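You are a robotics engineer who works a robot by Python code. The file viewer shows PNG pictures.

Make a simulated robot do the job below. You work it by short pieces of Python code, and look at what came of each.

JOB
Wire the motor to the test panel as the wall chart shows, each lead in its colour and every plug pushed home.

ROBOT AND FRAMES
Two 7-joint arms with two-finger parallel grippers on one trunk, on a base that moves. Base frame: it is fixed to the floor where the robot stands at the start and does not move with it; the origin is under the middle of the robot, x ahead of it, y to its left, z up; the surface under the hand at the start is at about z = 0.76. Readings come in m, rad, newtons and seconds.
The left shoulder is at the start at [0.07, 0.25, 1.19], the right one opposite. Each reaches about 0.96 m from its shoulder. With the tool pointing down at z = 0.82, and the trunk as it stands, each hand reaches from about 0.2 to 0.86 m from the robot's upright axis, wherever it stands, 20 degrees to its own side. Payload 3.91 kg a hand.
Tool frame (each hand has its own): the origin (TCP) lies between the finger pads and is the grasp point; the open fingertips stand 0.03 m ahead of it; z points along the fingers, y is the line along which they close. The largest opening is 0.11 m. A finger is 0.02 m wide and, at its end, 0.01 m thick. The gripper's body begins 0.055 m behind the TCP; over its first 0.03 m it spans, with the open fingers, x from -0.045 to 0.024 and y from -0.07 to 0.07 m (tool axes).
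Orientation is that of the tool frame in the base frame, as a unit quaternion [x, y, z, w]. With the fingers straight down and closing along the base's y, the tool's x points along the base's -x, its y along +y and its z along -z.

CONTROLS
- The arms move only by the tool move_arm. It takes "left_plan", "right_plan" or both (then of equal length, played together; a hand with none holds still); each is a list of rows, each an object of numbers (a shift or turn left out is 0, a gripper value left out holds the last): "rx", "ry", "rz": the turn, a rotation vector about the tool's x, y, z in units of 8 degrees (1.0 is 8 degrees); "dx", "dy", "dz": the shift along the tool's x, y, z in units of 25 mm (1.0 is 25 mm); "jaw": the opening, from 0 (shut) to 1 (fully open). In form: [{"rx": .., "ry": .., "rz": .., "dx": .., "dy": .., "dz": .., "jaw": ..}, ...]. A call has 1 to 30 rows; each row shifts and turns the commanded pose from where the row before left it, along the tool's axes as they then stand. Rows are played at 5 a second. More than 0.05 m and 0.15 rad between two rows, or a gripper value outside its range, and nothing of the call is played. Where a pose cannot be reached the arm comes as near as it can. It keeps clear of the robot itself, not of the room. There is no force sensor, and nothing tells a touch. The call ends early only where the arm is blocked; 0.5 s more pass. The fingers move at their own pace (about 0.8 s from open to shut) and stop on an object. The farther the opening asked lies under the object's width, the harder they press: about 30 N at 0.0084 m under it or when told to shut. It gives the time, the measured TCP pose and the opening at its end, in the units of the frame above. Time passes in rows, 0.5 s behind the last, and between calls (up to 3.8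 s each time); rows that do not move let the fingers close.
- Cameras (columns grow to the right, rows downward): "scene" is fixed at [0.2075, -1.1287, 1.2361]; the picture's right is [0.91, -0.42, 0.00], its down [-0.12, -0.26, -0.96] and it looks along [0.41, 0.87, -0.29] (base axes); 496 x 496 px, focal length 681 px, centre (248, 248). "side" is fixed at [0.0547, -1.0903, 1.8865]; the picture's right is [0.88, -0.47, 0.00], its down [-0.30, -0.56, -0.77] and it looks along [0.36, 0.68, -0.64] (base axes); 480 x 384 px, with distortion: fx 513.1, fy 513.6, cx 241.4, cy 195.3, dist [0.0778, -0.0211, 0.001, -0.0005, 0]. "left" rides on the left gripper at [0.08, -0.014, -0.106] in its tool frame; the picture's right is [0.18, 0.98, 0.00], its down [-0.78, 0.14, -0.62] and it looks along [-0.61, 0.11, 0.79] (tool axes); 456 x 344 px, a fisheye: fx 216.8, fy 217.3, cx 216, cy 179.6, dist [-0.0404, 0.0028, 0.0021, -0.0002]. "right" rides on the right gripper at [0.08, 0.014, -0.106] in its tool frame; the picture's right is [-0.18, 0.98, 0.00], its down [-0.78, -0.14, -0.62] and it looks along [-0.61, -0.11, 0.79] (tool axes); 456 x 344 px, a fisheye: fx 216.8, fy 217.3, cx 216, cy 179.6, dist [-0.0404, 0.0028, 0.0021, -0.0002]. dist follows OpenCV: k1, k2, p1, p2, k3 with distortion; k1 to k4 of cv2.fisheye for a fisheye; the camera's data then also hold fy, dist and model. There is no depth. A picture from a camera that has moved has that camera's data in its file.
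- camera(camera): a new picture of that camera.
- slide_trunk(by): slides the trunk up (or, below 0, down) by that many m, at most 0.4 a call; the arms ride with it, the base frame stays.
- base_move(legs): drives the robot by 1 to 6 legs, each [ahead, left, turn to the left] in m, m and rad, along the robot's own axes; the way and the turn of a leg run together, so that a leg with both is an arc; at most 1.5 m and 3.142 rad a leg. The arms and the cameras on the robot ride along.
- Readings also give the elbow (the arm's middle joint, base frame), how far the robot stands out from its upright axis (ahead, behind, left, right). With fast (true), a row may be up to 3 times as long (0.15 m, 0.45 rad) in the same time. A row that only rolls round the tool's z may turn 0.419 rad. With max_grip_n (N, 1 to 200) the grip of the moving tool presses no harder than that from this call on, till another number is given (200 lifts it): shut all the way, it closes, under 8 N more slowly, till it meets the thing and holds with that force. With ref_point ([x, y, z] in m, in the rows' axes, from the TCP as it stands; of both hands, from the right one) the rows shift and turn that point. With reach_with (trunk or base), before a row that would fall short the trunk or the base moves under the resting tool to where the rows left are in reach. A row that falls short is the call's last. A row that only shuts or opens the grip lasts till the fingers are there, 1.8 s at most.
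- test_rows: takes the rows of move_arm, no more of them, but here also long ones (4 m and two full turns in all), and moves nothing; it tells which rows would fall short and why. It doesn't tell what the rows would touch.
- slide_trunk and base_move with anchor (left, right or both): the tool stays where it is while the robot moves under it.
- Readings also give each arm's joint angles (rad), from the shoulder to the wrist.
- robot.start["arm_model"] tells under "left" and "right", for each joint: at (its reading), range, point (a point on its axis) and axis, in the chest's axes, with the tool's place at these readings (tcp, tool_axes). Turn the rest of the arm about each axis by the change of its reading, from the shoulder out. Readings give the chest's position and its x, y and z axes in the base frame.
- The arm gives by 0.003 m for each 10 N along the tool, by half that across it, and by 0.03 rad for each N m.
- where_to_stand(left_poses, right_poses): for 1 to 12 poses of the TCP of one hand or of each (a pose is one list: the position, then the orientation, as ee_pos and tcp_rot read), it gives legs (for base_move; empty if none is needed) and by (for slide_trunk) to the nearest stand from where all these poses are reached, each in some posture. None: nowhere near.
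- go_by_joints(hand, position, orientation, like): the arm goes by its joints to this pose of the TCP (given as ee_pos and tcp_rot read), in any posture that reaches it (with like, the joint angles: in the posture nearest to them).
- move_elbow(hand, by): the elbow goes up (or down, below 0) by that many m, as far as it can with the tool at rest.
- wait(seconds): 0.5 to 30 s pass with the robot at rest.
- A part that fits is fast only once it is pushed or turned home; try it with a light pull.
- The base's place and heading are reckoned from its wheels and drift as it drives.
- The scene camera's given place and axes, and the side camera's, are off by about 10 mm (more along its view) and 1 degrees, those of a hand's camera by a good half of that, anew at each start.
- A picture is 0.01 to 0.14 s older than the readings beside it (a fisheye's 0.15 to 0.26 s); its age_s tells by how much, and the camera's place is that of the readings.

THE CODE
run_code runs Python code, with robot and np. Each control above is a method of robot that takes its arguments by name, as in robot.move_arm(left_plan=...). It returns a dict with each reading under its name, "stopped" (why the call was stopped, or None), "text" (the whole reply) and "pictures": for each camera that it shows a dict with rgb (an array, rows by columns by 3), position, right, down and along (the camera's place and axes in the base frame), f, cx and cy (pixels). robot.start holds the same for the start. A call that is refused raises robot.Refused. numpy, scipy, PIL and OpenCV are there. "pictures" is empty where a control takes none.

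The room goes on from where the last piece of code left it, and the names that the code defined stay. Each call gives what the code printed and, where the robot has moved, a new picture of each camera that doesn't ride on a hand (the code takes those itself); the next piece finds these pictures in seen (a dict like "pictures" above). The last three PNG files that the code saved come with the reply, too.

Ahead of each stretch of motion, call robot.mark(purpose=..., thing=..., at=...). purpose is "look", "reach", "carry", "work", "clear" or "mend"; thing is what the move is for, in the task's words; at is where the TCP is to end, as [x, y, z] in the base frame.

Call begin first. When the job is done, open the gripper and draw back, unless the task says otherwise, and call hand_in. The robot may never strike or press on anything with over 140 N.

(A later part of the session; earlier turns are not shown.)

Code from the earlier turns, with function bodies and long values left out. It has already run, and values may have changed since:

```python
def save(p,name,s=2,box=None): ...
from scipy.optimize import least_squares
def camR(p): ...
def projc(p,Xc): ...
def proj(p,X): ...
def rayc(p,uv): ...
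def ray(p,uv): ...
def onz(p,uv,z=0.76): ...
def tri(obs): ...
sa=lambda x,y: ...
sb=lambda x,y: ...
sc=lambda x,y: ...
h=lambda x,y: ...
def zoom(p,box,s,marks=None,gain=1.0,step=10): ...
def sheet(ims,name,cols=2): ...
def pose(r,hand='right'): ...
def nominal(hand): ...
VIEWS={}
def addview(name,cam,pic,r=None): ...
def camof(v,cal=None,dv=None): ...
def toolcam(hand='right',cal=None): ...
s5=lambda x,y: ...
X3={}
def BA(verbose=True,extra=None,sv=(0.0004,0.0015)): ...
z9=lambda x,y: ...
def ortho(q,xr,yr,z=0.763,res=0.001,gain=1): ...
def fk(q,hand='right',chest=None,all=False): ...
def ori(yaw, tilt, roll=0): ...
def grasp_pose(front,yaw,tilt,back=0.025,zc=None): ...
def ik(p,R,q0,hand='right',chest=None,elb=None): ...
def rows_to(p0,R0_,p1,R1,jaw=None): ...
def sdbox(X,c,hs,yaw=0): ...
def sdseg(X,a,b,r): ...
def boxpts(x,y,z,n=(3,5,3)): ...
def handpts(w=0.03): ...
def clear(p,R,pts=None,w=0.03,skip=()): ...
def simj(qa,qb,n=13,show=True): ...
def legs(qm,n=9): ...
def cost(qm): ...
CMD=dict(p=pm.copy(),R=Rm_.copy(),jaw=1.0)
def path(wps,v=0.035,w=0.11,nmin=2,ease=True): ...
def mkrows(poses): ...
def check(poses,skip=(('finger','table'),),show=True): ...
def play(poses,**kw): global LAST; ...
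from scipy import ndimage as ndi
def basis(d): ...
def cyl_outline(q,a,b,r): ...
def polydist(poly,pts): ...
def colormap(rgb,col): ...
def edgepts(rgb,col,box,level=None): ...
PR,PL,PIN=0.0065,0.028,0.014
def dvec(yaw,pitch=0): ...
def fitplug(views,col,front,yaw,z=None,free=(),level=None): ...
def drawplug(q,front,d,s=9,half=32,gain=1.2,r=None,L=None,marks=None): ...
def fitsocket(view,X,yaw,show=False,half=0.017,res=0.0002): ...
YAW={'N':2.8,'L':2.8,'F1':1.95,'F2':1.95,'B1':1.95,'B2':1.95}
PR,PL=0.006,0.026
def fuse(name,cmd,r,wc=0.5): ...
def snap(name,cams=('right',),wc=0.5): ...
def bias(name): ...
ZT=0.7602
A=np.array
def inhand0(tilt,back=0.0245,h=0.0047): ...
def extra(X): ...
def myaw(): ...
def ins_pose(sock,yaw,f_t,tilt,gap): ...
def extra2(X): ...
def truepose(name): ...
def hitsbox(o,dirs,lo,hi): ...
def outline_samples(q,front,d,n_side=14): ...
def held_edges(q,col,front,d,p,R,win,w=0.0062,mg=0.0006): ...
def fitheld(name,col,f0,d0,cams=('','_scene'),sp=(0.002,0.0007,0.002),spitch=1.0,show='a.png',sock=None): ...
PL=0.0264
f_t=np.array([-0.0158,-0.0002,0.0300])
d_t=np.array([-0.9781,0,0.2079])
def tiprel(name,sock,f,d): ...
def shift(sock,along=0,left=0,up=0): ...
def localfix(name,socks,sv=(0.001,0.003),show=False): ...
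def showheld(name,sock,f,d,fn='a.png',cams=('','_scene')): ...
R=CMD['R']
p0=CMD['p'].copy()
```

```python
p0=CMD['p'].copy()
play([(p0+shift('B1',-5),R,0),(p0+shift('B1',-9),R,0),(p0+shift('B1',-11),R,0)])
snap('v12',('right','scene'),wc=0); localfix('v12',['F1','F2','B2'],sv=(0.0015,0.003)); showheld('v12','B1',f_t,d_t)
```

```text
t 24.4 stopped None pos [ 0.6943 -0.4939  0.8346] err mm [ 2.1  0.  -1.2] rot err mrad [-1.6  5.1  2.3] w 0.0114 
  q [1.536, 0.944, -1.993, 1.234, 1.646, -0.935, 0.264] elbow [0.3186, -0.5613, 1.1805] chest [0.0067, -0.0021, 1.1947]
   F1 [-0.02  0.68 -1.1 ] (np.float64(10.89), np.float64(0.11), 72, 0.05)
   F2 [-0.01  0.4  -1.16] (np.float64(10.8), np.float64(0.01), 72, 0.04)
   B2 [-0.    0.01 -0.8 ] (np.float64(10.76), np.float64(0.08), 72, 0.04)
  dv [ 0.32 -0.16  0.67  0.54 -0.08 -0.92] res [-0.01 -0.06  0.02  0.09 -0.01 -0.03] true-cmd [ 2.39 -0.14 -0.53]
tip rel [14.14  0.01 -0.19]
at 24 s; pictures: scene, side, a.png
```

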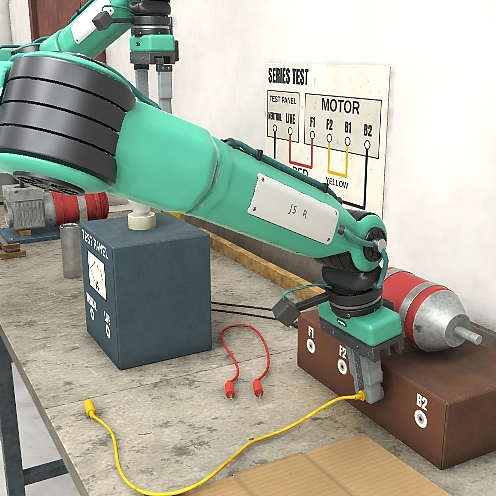

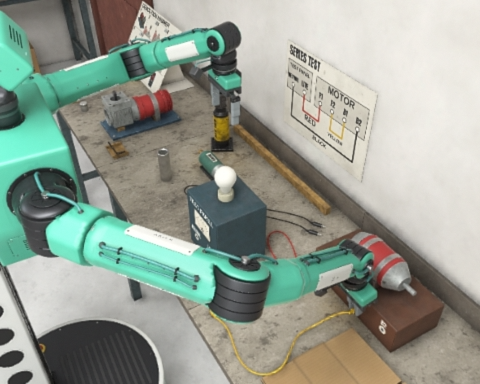

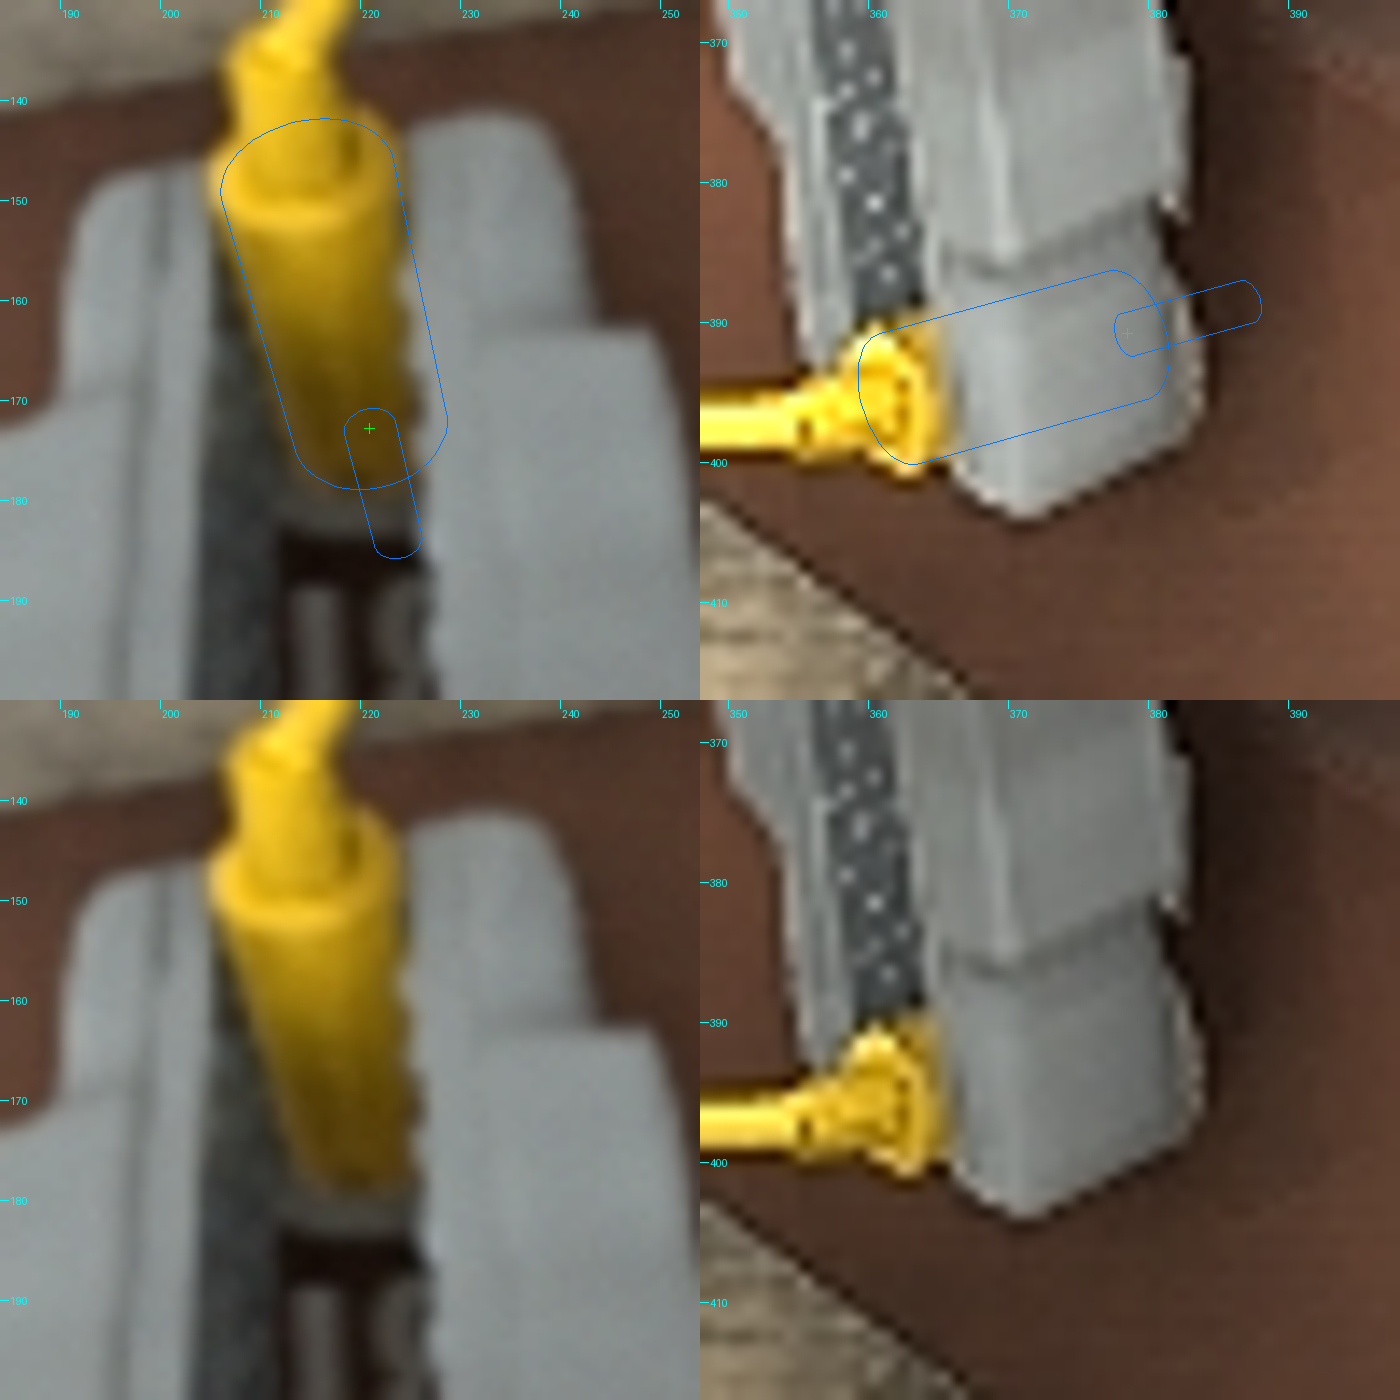

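```python
c=onz(camof('v12_scene'),(90,408),0.7662); print(c)
x2=fitplug(['v12_scene'],'y',c[:2]+0.013*dvec(85)[:2],85)
im0=drawplug(camof('v12_scene'),x2[:3],dvec(x2[3]),half=20,s=12,gain=1)
pg,Rg=grasp_pose(x2[:2],x2[3],12,back=0.0245,zc=ZT+0.0005)
p0=CMD['p'].copy()
robot.mark(purpose='clear',thing='yellow plug in socket B1',at=[float(v) for v in p0+shift('B1',-25,0,45)])
play([(p0+shift('B1',1.5),R,0.27),(p0+shift('B1',1.5),R,0.27),(p0+shift('B1',-4,0,8),R,0.27),(p0+shift('B1',-13,0,24),R,0.27),(p0+shift('B1',-28,0,45),R,0.27)])
snap('v13',('right','scene')); localfix('v13',['F1','F2','B2'])
q=camof('v13'); n=dvec(YAW['B1'])
sheet([im0,drawplug(q,X3['B1'],n,half=35,s=8),drawplug(camof('v13_scene'),X3['B1'],n,half=20,s=14,gain=1)],'a.png',3)
```

```text
[ 0.3858 -0.2936  0.7662]
plug [ 0.3867 -0.2795  0.7662 85.284   0.006   0.0264  0.    ] rms 0.12 92
t 25.9 stopped None pos [ 0.666  -0.4955  0.8803] err mm [ 1.8 -0.7 -0.5] rot err mrad [0.4 3.1 2.5] w 0.0295 
  q [1.62, 1.045, -1.981, 1.391, 1.592, -1.012, 0.325] elbow [0.2832, -0.5867, 1.197] chest [0.0042, -0.0021, 1.1942]
   F1 [-0.1   3.12 -1.4 ] (np.float64(11.12), np.float64(0.14), 72, 0.06)
   F2 [-0.06  1.76 -1.44] (np.float64(11.0), np.float64(0.06), 72, 0.06)
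   B2 [ 0.02 -0.5  -0.95] (np.float64(11.03), np.float64(0.1), 72, 0.07)
  dv [ 2.06 -0.51 -1.04 -0.25 -0.85 -2.2 ] res [-0.04 -0.04  0.    0.09  0.02 -0.04] true-cmd [ 2.94 -0.85 -1.29]
at 26 s; pictures: scene, side, a.png
```

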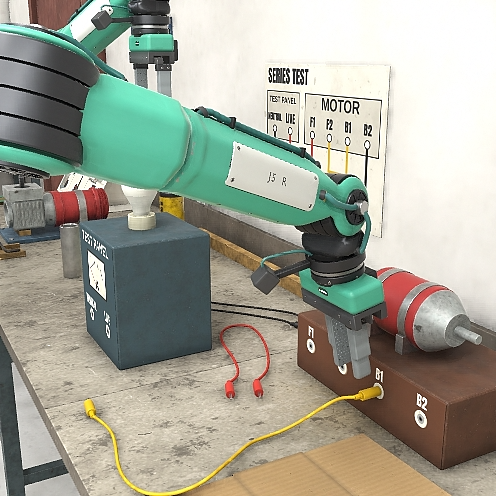

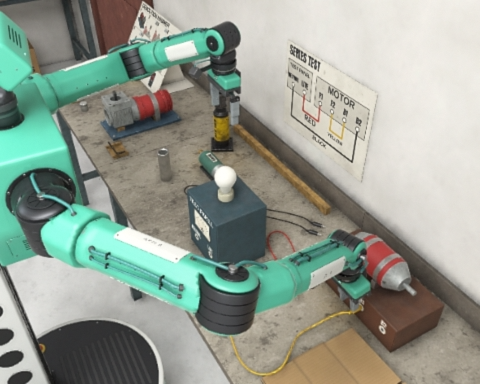

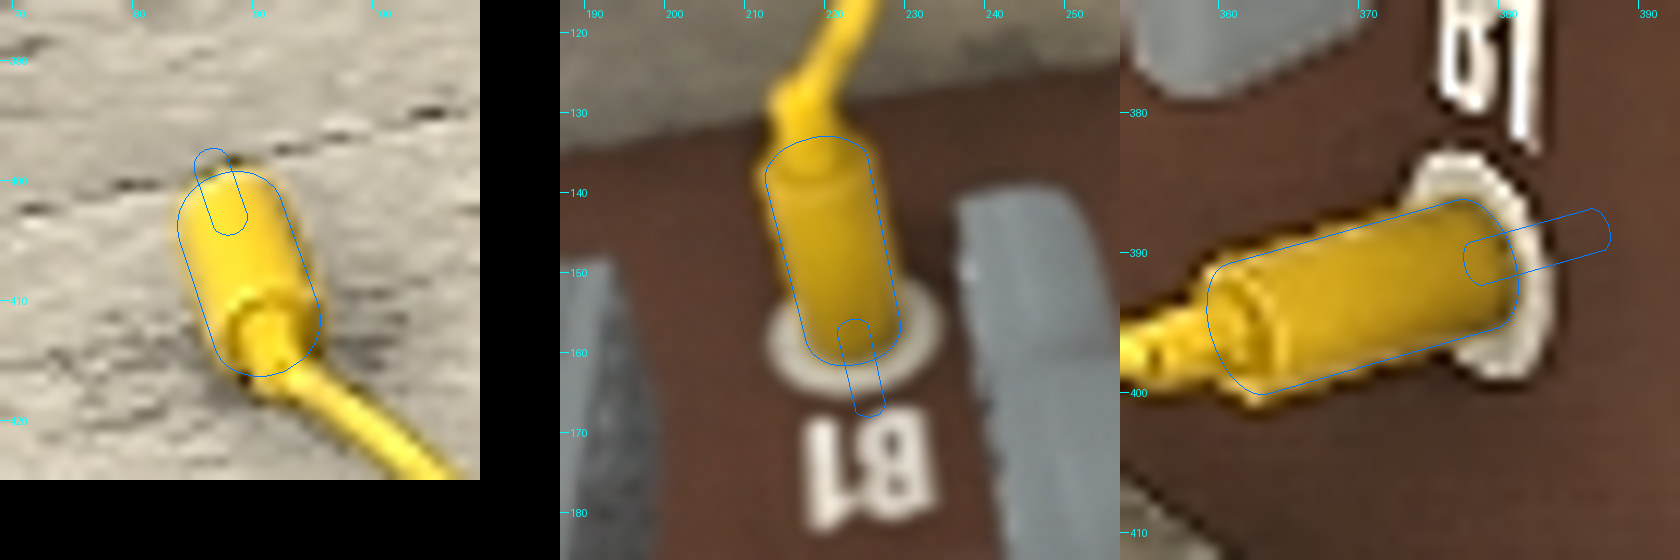

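```python
robot.mark(purpose='reach',thing='yellow lead, second plug',at=[float(v) for v in pg])
ps=path([(A([0.55,-0.42,0.90]),ori(35,12),0.27),(pg+[0.012,-0.005,0.07],Rg,0.27),(pg+[0,0,0.02],Rg,0.27)],v=0.04); check(ps,show=False)
play(ps); snap('v14',('right','scene'))
x2=fitplug(['v14'],'y',x2[:2],x2[3]); fitplug(['v14'],'y',x2[:2],x2[3],free=('z',)); fitplug(['v14','v14_scene'],'y',x2[:2],x2[3],free=('z',))
sheet([drawplug(camof('v14'),x2[:3],dvec(x2[3]),half=45,s=7),zoom(VIEWS['v14']['pic'],(0,0,456,344),2,step=50)],'a.png')
```

```text
17 rows; worst (0.046, 'finger', 'mbox')
t 29.6 stopped None pos [ 0.3828 -0.3     0.8127] err mm [-2.2  0.4  0.6] rot err mrad [-1.   1.3  2.8] w 0.0295 
  q [1.485, 1.236, -2.126, 2.231, 1.215, -0.911, -0.429] elbow [0.217, -0.6217, 1.1722] chest [0.0049, -0.0023, 1.1984]
plug [ 0.3834 -0.283   0.7662 85.7065  0.006   0.0264  0.    ] rms 0.5 189
plug [ 0.3843 -0.2777  0.7604 85.7643  0.006   0.0264  0.    ] rms 0.27 196
plug [ 0.3842 -0.2782  0.761  85.7867  0.006   0.0264  0.    ] rms 0.32 202
at 30 s; pictures: scene, side, a.png
```

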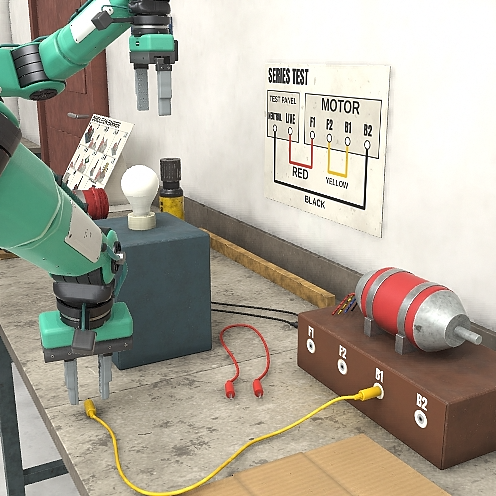

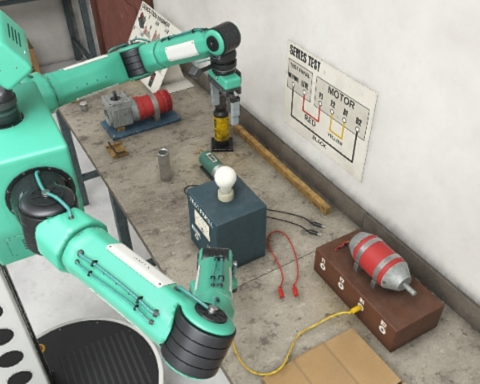

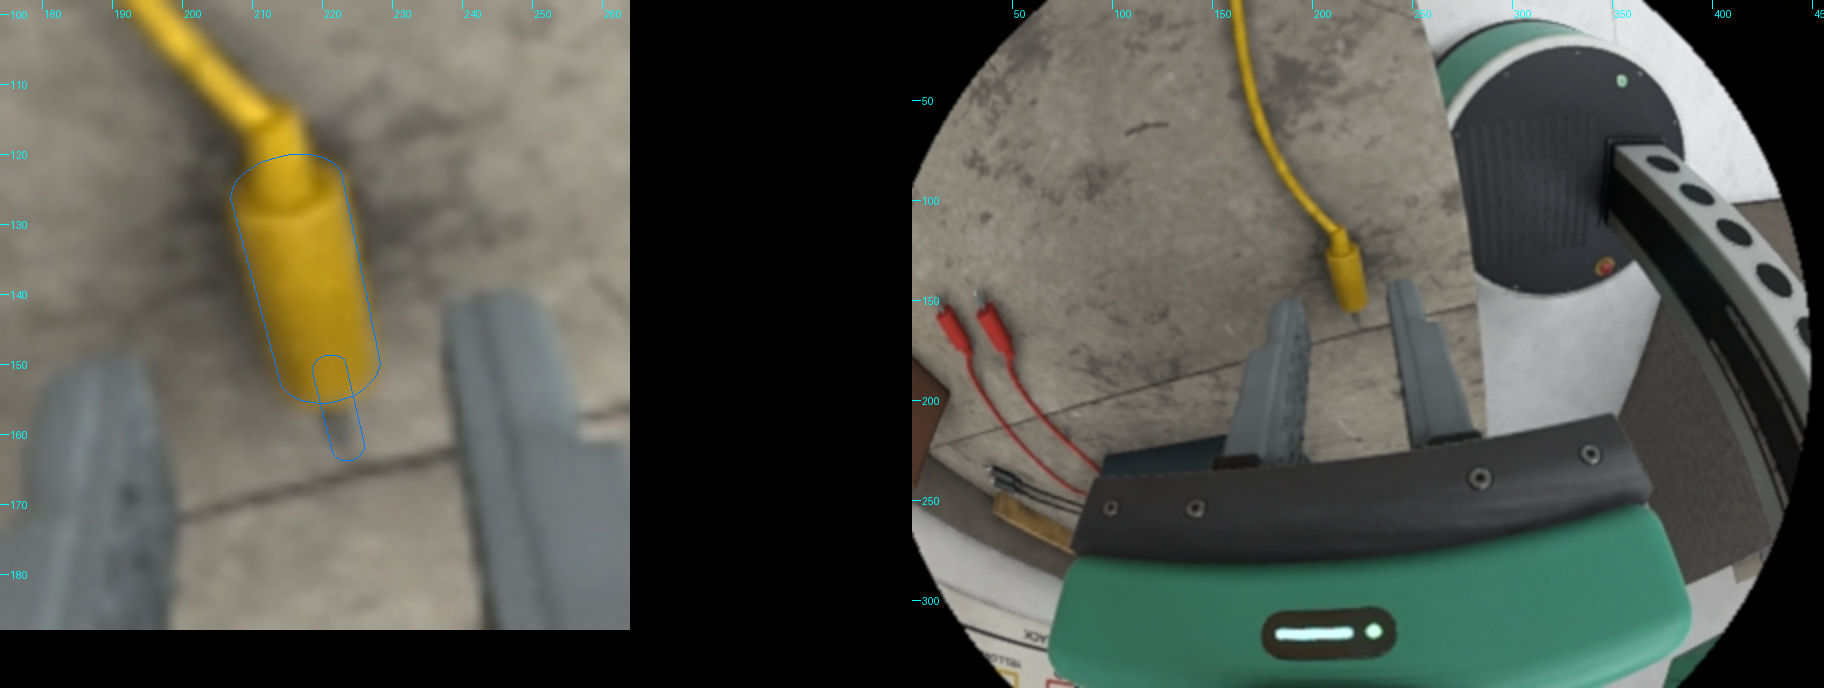

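```python
x2=np.array([0.3836,-0.2822,0.7662,85.7])
pg,Rg=grasp_pose(x2[:2],x2[3],12,back=0.0245,zc=ZT+0.0002); pg=pg-bias('v14')*[1,1,0]; print(pg)
play(path([(pg,Rg,0.22)],v=0.01)+[(pg,Rg,0.0)]); snap('v15',('right','scene'),wc=0)
p,R=truepose('v15')
sheet([drawplug(camof('v15'),p+R@f_t,R@d_t,half=35,s=10),drawplug(camof('v15_scene'),p+R@f_t,R@d_t,half=25,s=14,gain=1)],'a.png')
```

```text
[ 0.3831 -0.3033  0.7918]
t 31.4 stopped None pos [ 0.3837 -0.3036  0.7916] err mm [ 0.6 -0.3 -0.2] rot err mrad [ 1.9  1.3 -5.9] w 0.0114 
  q [1.443, 1.227, -2.129, 2.201, 1.19, -0.876, -0.436] elbow [0.2174, -0.6236, 1.1651] chest [0.0047, -0.0012, 1.1959]
at 31 s; pictures: scene, side, a.png
```

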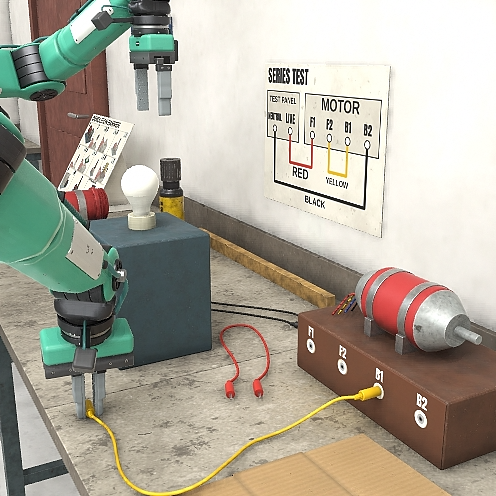

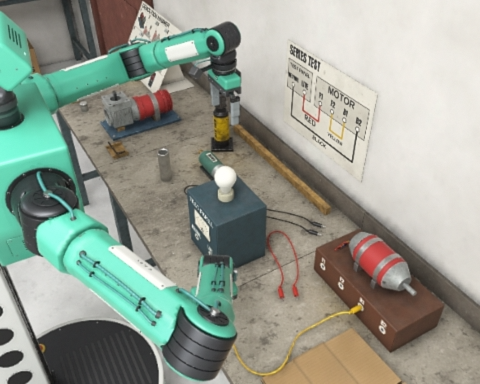

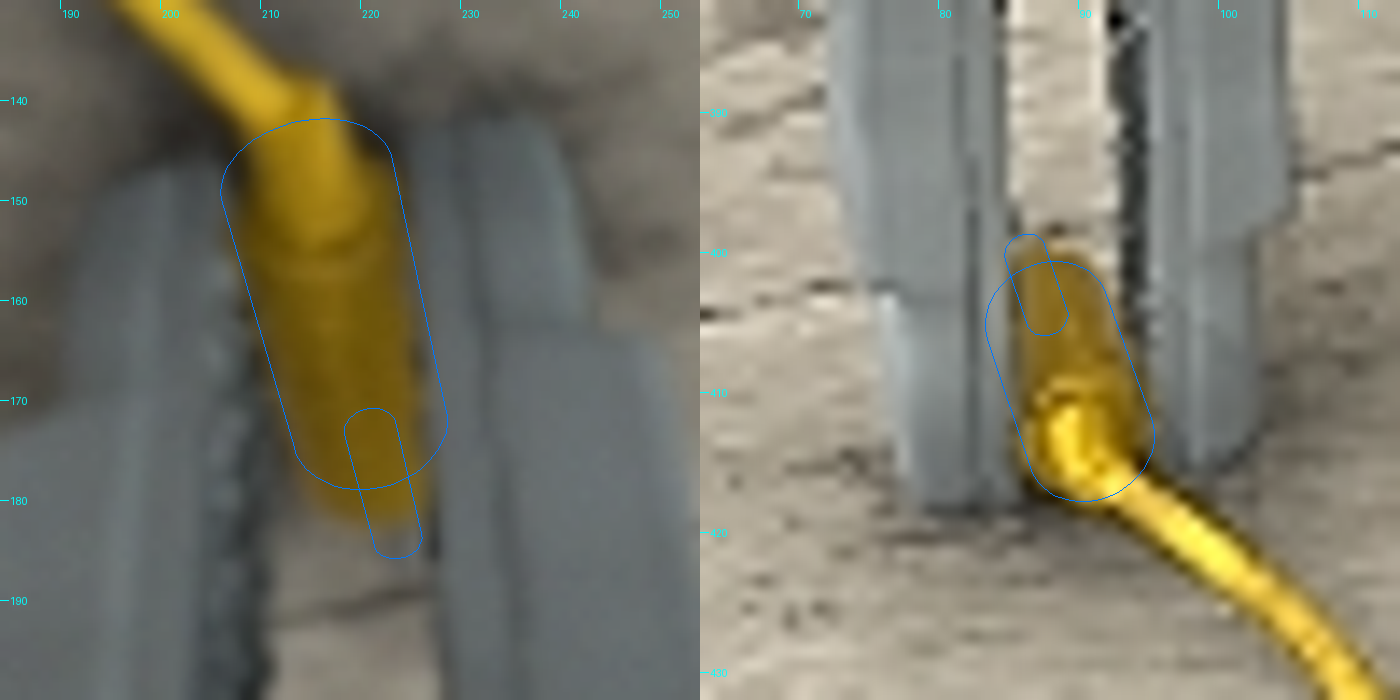

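```python
f_y1=f_t.copy()
f2=f_y1+0.0032*d_t+np.array([-0.0002,0,-0.0007])
pF,RF=ins_pose(X3['F2'],YAW['F2'],f2,12,0.0)
robot.mark(purpose='carry',thing='yellow lead, second plug, to socket F2',at=[float(v) for v in pF])
p1,R1=ins_pose(X3['F2'],YAW['F2'],f2,12,0.022)
ps=path([(CMD['p']+[0.015,-0.01,0.045],ori(78,12),0),(A([0.51,-0.405,0.865]),ori(28,12),0),(p1+shift('F2',-45,0,3),R1,0),(p1,R1,0)],v=0.035); check(ps,show=False)
play(ps); snap('v16',('right','scene','side')); localfix('v16',['F1','B2']); showheld('v16','F2',f2,d_t)
save(VIEWS['v16']['pic'],'r.png',2)
```

```text
17 rows; worst (0.032, 'finger', 'mbox')
t 35.2 stopped None pos [ 0.6668 -0.4149  0.8343] err mm [ 0.1 -0.1 -0.3] rot err mrad [ 0.4 -1.   1.7] w 0.0114 
  q [1.501, 0.951, -1.916, 1.459, 1.454, -0.979, 0.536] elbow [0.3184, -0.5662, 1.1711] chest [0.0047, -0.001, 1.1938]
   F1 [ 0.01 -0.38  0.02] (np.float64(10.68), np.float64(0.0), 72, 0.04)
   B2 [-0.06  1.86  0.66] (np.float64(10.81), np.float64(0.2), 72, 0.04)
  dv [-1.17 -0.03  0.62  1.    0.04 -2.1 ] res [ 0.02  0.01 -0.03 -0.01] true-cmd [-1.11 -0.1   0.46]
tip rel [-9.11 -0.07  0.46]
at 35 s; pictures: scene, side, a.png, r.png
```

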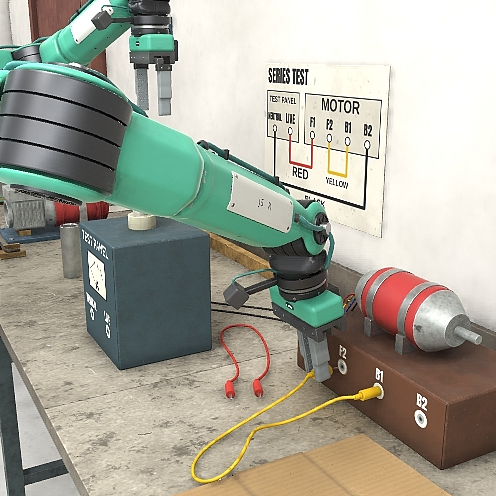

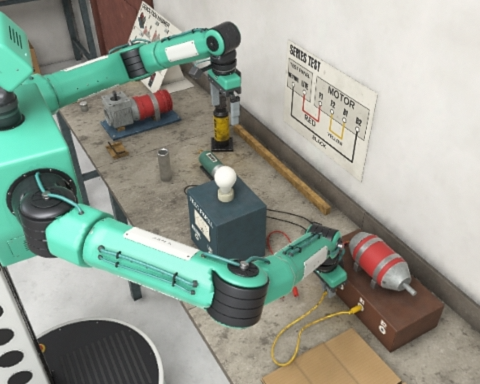

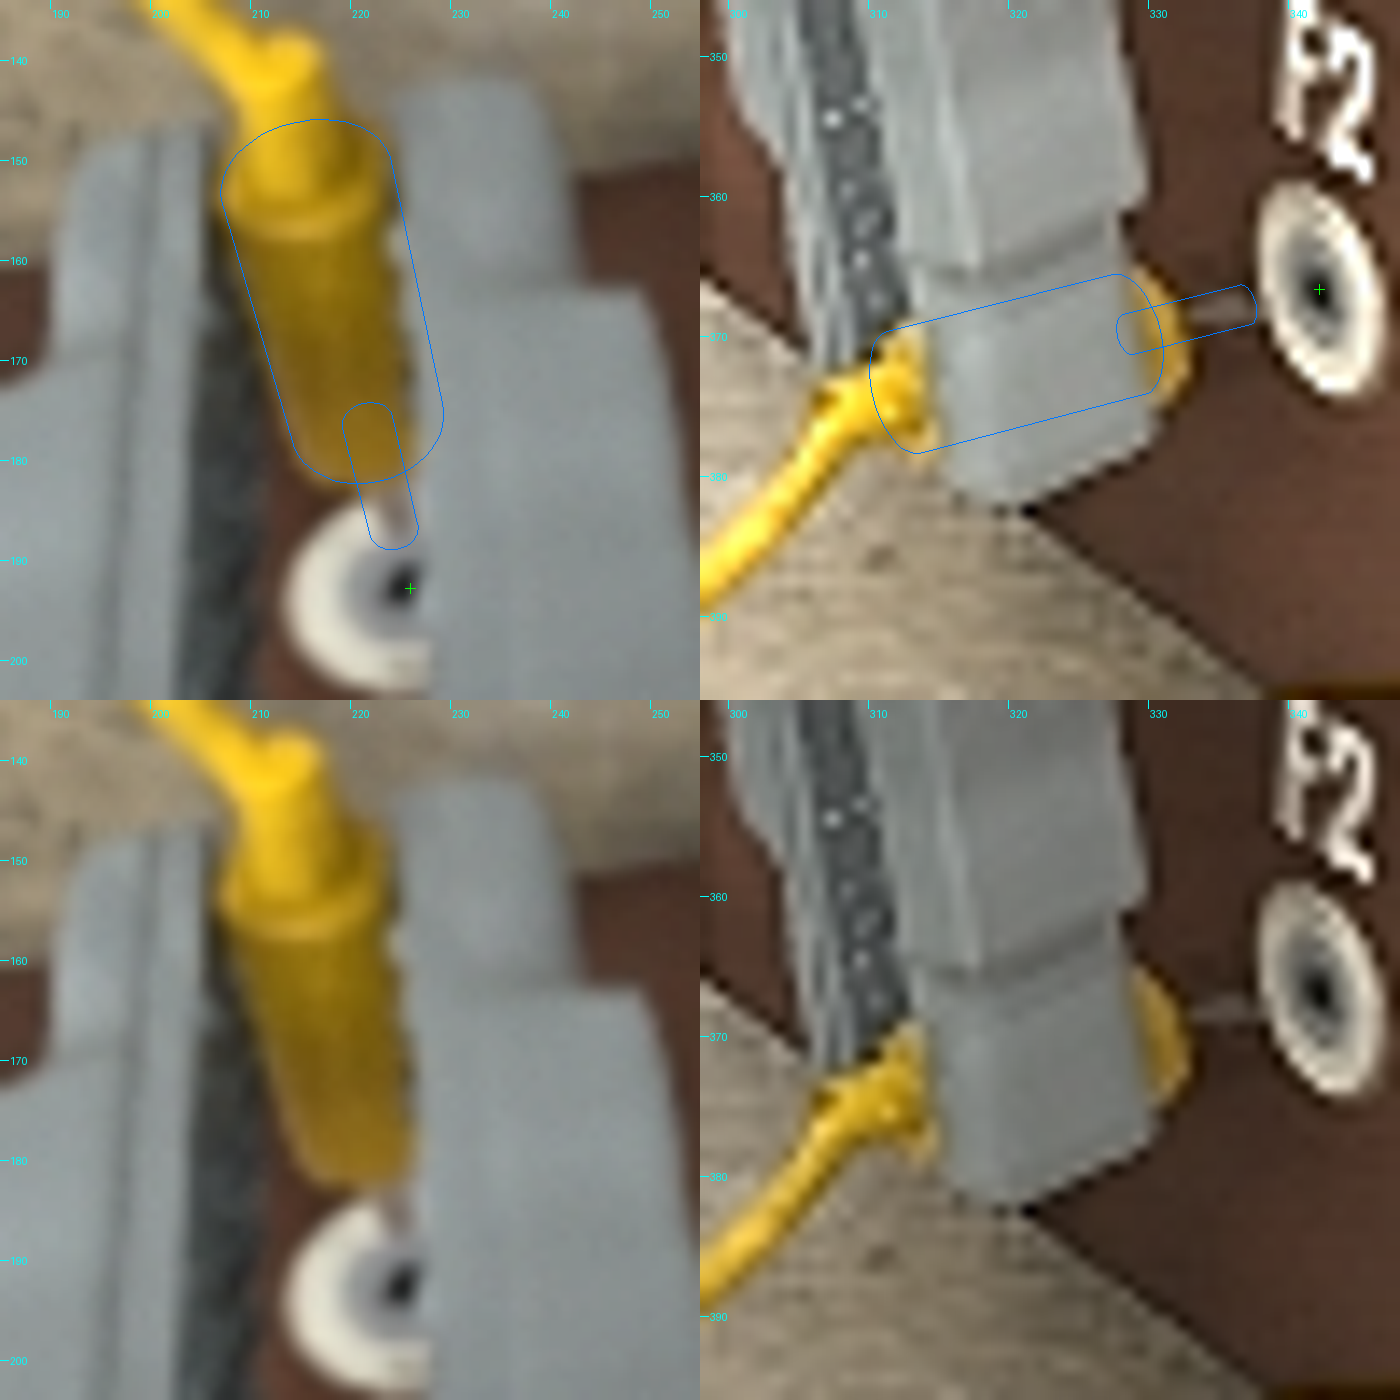

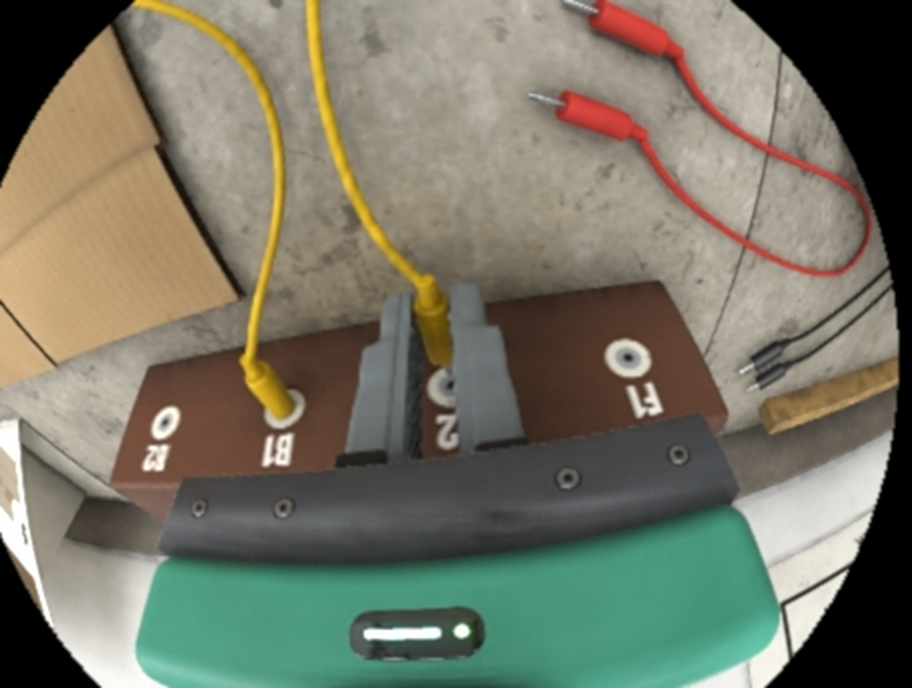

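```python
def ringpart(name,k,f,d,rad=0.01075):
    """image place of a socket whose ring is partly hidden by fingers or plug"""
    q=camof(name); p,R=truepose(name); n=dvec(YAW[k]); e1=np.cross([0,0,1],n); e2=np.array([0,0,1.]); X=X3[k].copy()
    gray=ndi.spline_filter(q['rgb'].astype(float)[...,1]); th=np.linspace(0,2*np.pi,120,endpoint=False); rr=np.arange(0.008,0.0145,0.0001)
    o=R.T@(q['position']-p); pl=cyl_outline(q,p+R@(f-PL*d),p+R@f,PR); pn=cyl_outline(q,p+R@f,p+R@(f+PIN*d),0.002)
    for it in range(3):
        pts=[]
        for t in th:
            W=X+rr[:,None]*(np.cos(t)*e1+np.sin(t)*e2); dirs=(W-q['position'])@R; uv=proj(q,W)
            if any(hitsbox(o,dirs,(-0.0115,a,-0.06),(0.0115,b,0.031))[0].any() for a,b in((0.0045,0.024),(-0.024,-0.0045))): continue
            if polydist(pl,uv).min()<1.5 or polydist(pn,uv).min()<1.2: continue
            s=ndi.map_coordinates(gray,[uv[:,1]-.5,uv[:,0]-.5],order=3,prefilter=False); kk=s[:20].argmax(); lo=s[-12:].min(); lv=(s[kk]+lo)/2; j=np.where(s[kk:]<lv)[0]
            if len(j) and j[0]>0 and s[kk]>lo+25: j=j[0]+kk; r_=rr[j-1]+0.0001*(s[j-1]-lv)/(s[j-1]-s[j]); pts.append((r_*np.cos(t),r_*np.sin(t)))
        pts=np.array(pts)
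        sol=least_squares(lambda x:np.append((np.hypot(pts[:,0]-x[0],pts[:,1]-x[1])-x[2])*1000,(x[2]-rad)*1000*3),[0,0,rad],loss='cauchy',f_scale=0.3,x_scale=0.001)
        X=X+sol.x[0]*e1+sol.x[1]*e2
    print('   ring',k,len(pts),((X-X3[k])*1000).round(2),round(sol.x[2]*1000,2)); return proj(q,X)[0]
def localfix2(name,socks,part,f,d,sv=(0.0012,0.003)):
    if socks: localfix(name,socks,sv)
    v=VIEWS[name]; obs=dict(v.get('obs',{})); obs[part]=ringpart(name,part,f,d)
    def fn(x):
        q=camof(v,None,x); return np.concatenate([((proj(q,X3[k])[0]-uv)/(0.2 if k==part else 0.12)) for k,uv in obs.items()]+[x[:3]/sv[0],x[3:]/sv[1]])
    s=least_squares(fn,np.zeros(6),x_scale=0.001); v['dv']=s.x; v['obs2']=obs; print('  dv',(s.x*1000).round(2),'res',(s.fun[:-6]*0.12).round(2),'true-cmd',(bias(name)*1000).round(2))
ringpart('v8','B1',f_y1,d_t)
localfix2('v16',['F1','B2'],'F2',f2,d_t)
PL=0.0268
fa=fitheld('v8','y',f_y1,d_t,sock='B1',show='b.png',spitch=0.3)
fb=fitheld('v16','y',f2+0.002*d_t,d_t,sock='F2',spitch=0.3)
```

```text
ring B1 10 [-0.03  1.    0.52] 10.75
   F1 [ 0.01 -0.38  0.02] (np.float64(10.68), np.float64(0.0), 72, 0.04)
   B2 [-0.06  1.86  0.66] (np.float64(10.81), np.float64(0.2), 72, 0.04)
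  dv [-1.2  -0.07  0.65  1.17  0.04 -1.87] res [ 0.01  0.01 -0.02 -0.01] true-cmd [-1.14 -0.14  0.49]
   ring F2 13 [-0.    0.02 -0.19] 10.75
  dv [-1.2  -0.09  0.68  1.29  0.03 -1.75] res [ 0.01 -0.03 -0.02 -0.04  0.01  0.09] true-cmd [-1.13 -0.16  0.52]
held v8 delta [ 0.95 -0.18 -0.92  0.03  0.15] sd [0.25 0.14 0.24 0.29 0.4 ] [72, 12] f_t [-0.0148 -0.0004  0.0291] dir [ 0.9995  0.031  -0.0059]
  tip rel socket mm: along -6.3 left 0.65 up 1.10
held v16 delta [-0.26 -0.49  1.71 -0.09  0.13] sd [0.18 0.14 0.27 0.33 0.41] [64, 15] f_t [-0.0213 -0.0007  0.0321] dir [0.9995 0.03   0.0015]
  tip rel socket mm: along -6.5 left -0.62 up -1.08
at 35 s; pictures: b.png, a.png
```

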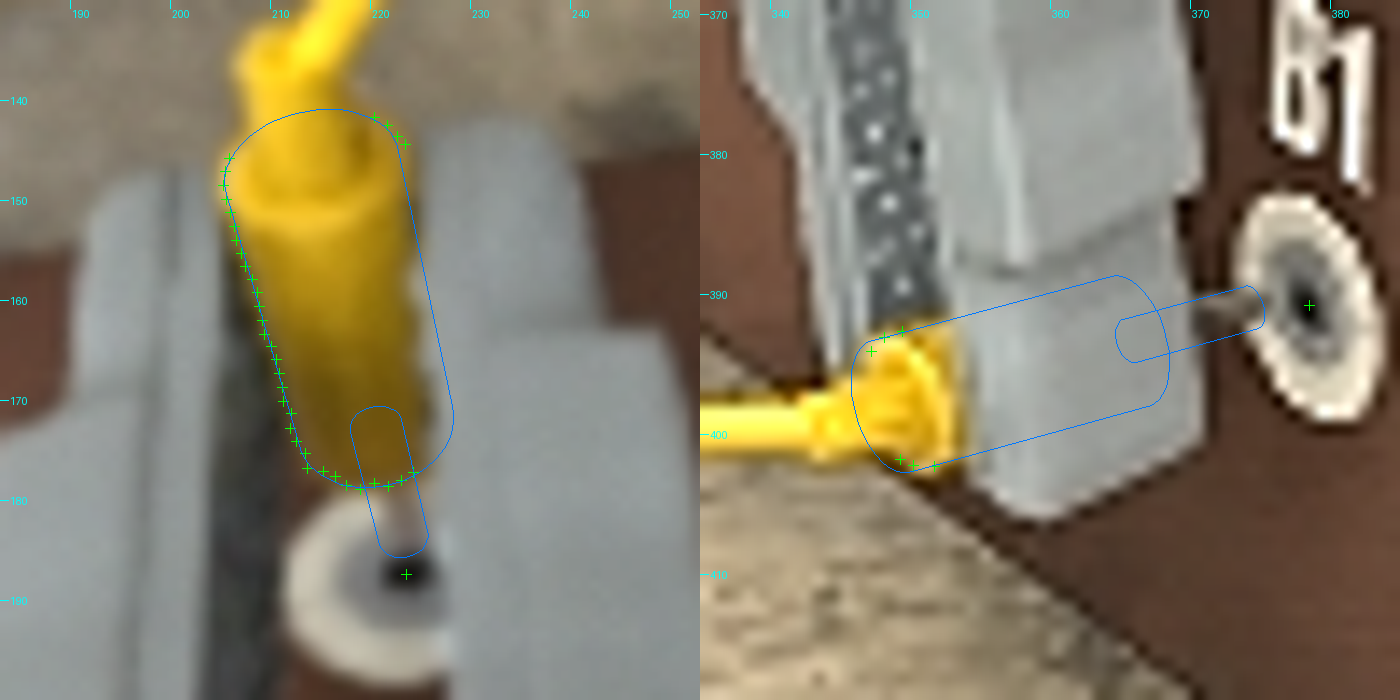

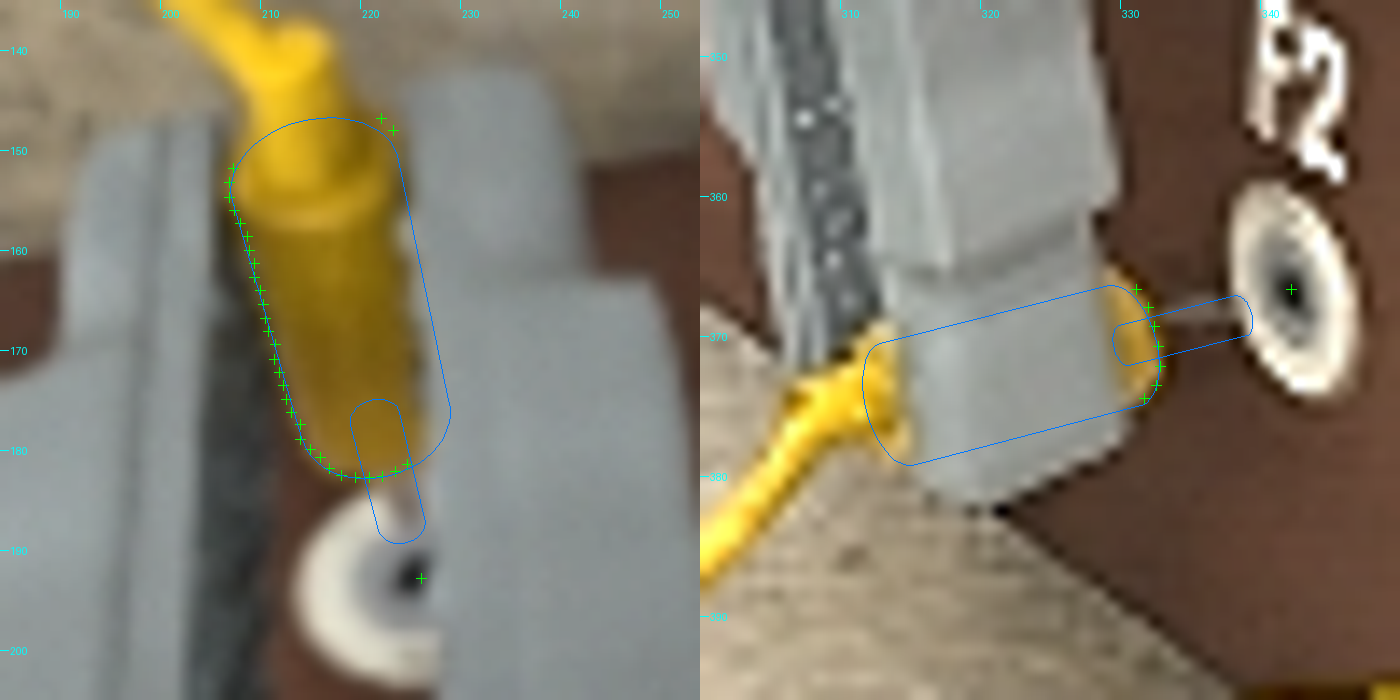

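```python
f2=np.array([-0.0205,-0.0004,0.0310]); print(tiprel('v16','F2',f2,d_t))
R=CMD['R']; p0=CMD['p'].copy()
robot.mark(purpose='work',thing='push the yellow plug home in socket F2',at=[float(v) for v in p0+shift('F2',22,0.3,0.2)])
play([(p0+shift('F2',s,0.3,0.2),R,0) for s in(3,6.5,10,13)])
snap('v17',('right','scene')); localfix('v17',['F1','B2'],sv=(0.0015,0.003)); showheld('v17','F2',f2,d_t)
```

```text
[-7.5849 -0.3027 -0.207 ]
t 36.4 stopped None pos [ 0.6774 -0.4154  0.8358] err mm [-2.3 -1.4  1. ] rot err mrad [-1.5 -1.1  1.5] w 0.0114 
  q [1.494, 0.925, -1.906, 1.412, 1.471, -0.984, 0.511] elbow [0.3223, -0.5565, 1.1657] chest [0.0037, -0.0006, 1.1919]
   F1 [ 0.   -0.07  0.36] (np.float64(10.75), np.float64(0.02), 72, 0.04)
   B2 [-0.01  0.37  0.78] (np.float64(10.93), np.float64(0.17), 72, 0.05)
  dv [-0.18  0.01 -0.36  1.05  0.1  -0.79] res [ 0.    0.01 -0.   -0.01] true-cmd [-1.3  -0.67  0.13]
tip rel [ 5.23 -0.51 -0.39]
at 36 s; pictures: scene, side, a.png
```

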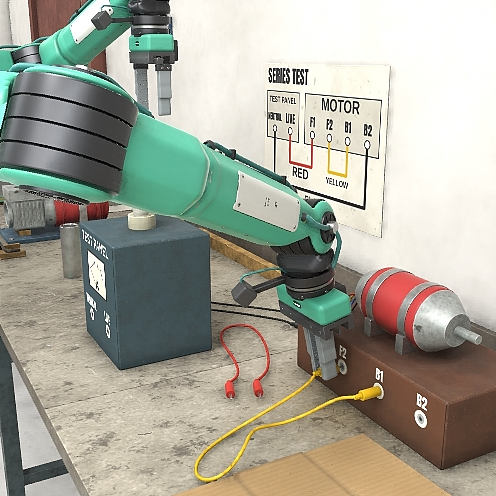

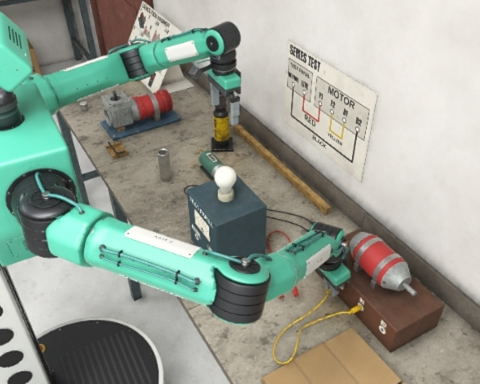

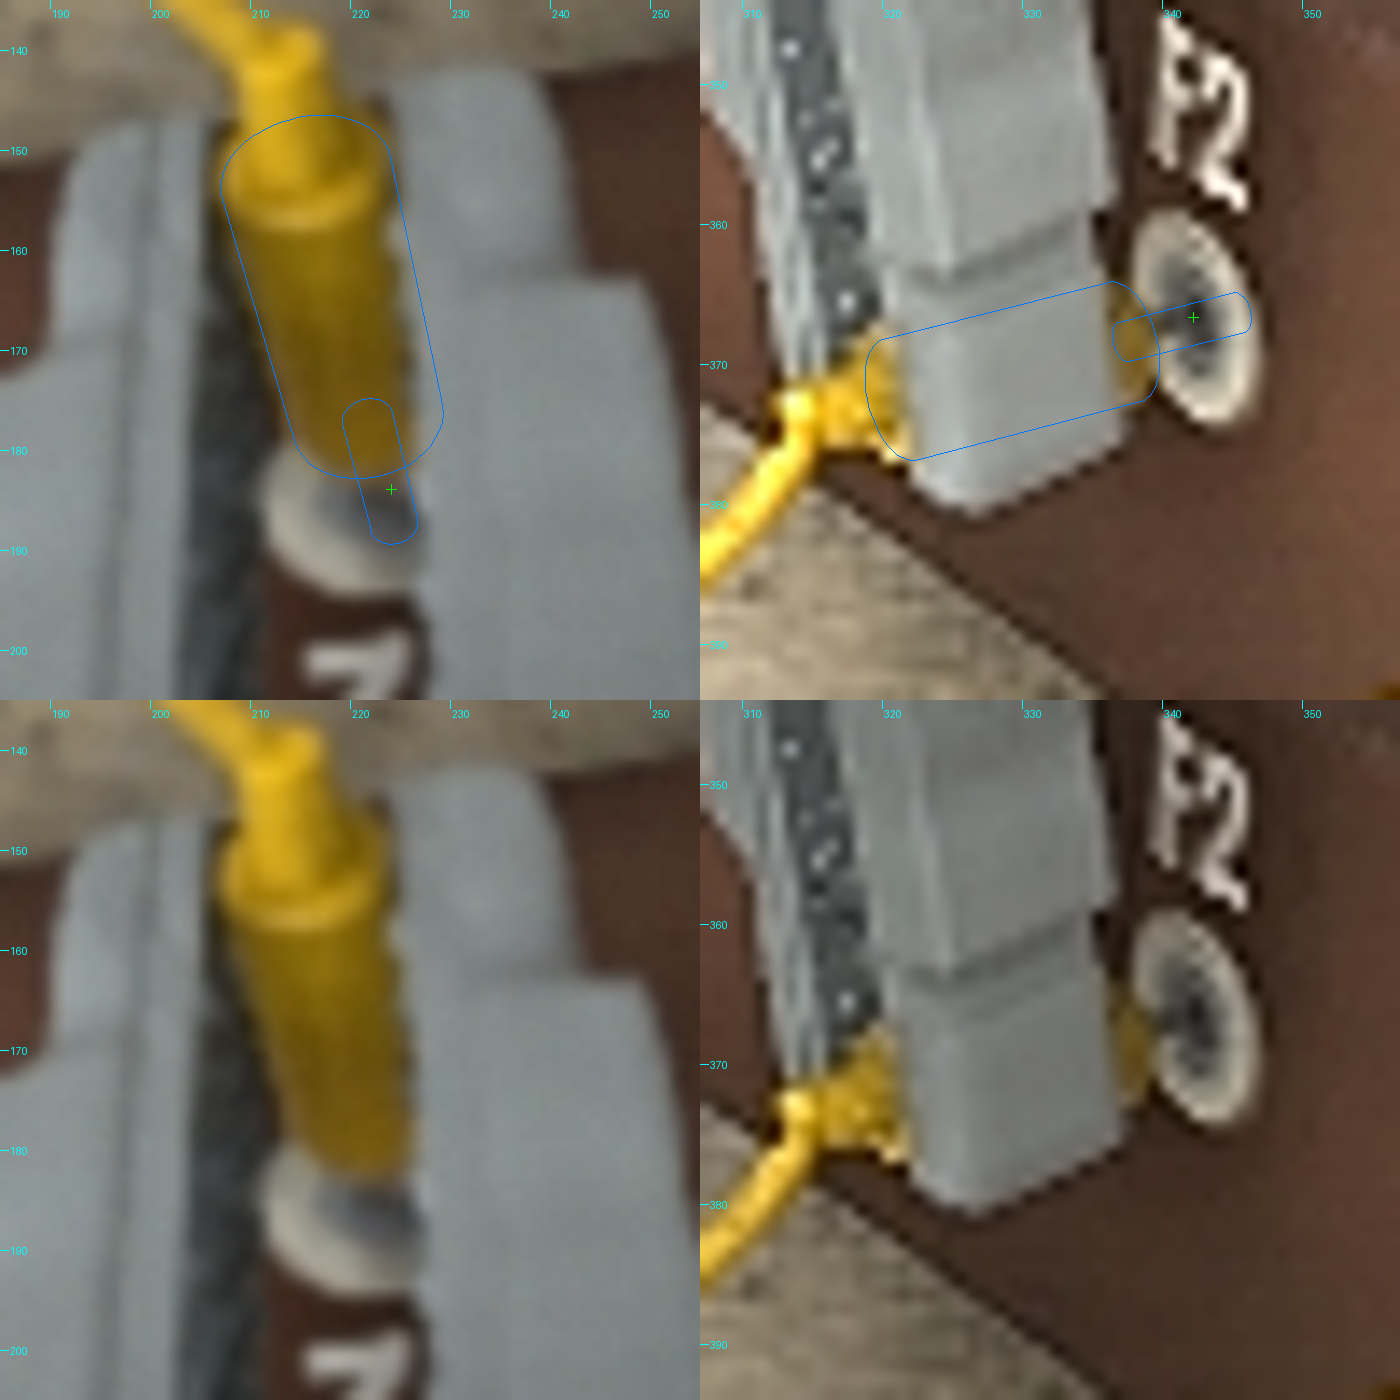

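```python
def along(sock,steps,jaw=0):
    p0=CMD['p'].copy(); return play([(p0+shift(sock,s),CMD['R'],jaw) for s in steps])
along('F2',(4,8,11.5,14,15.5))
snap('v18',('right','scene'),wc=0); localfix('v18',['F1','B2'],sv=(0.0015,0.003)); showheld('v18','F2',f2,d_t)
b=bias('v18')@dvec(YAW['F2'])*1000; t=tiprel('v18','F2',f2,d_t); print(b,t)
if t[0]>13 and b<-5:
    along('F2',(b*0.6,b-1,b-4))
    snap('v19',('right','scene'),wc=0); localfix('v19',['F1','B2'],sv=(0.0015,0.003)); showheld('v19','F2',f2,d_t,'b.png')
```

```text
t 37.6 stopped None pos [ 0.687  -0.414   0.8354] err mm [-8.1 -0.5  0.6] rot err mrad [ 0.  13.1  3.7] w 0.0114 
  q [1.484, 0.894, -1.892, 1.356, 1.501, -1.0, 0.475] elbow [0.3353, -0.5501, 1.1657] chest [0.0022, -0.0006, 1.1935]
   F1 [-0.04  1.15 -1.1 ] (np.float64(10.92), np.float64(0.08), 72, 0.05)
   B2 [ 0.02 -0.76 -0.54] (np.float64(11.05), np.float64(0.21), 72, 0.05)
  dv [ 1.12 -0.49 -0.05  1.32 -0.07 -1.02] res [-0.    0.01  0.   -0.01] true-cmd [-7.03 -0.95  0.53]
tip rel [14.72 -0.52 -0.42]
-7.058514672000638 [14.7239 -0.5152 -0.4177]
t 38.7 stopped None pos [ 0.6875 -0.4147  0.8352] err mm [ 3.4 -0.8  0.4] rot err mrad [ 2.7 -5.  -0.1] w 0.0114 
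  q [1.494, 0.911, -1.911, 1.388, 1.485, -0.972, 0.501] elbow [0.3302, -0.5569, 1.1698] chest [0.0074, -0.0012, 1.1953]
   F1 [ 0.01 -0.21  0.38] (np.float64(10.82), np.float64(0.07), 72, 0.04)
   B2 [ 0.04 -1.09 -0.27] (np.float64(11.04), np.float64(0.24), 72, 0.04)
  dv [ 0.31  0.31 -0.43 -1.27 -0.03  1.51] res [-0.   -0.01  0.01  0.01] true-cmd [ 3.71 -0.49 -0.05]
tip rel [14.78 -0.44 -0.44]
at 39 s; pictures: scene, side, a.png, b.png
```

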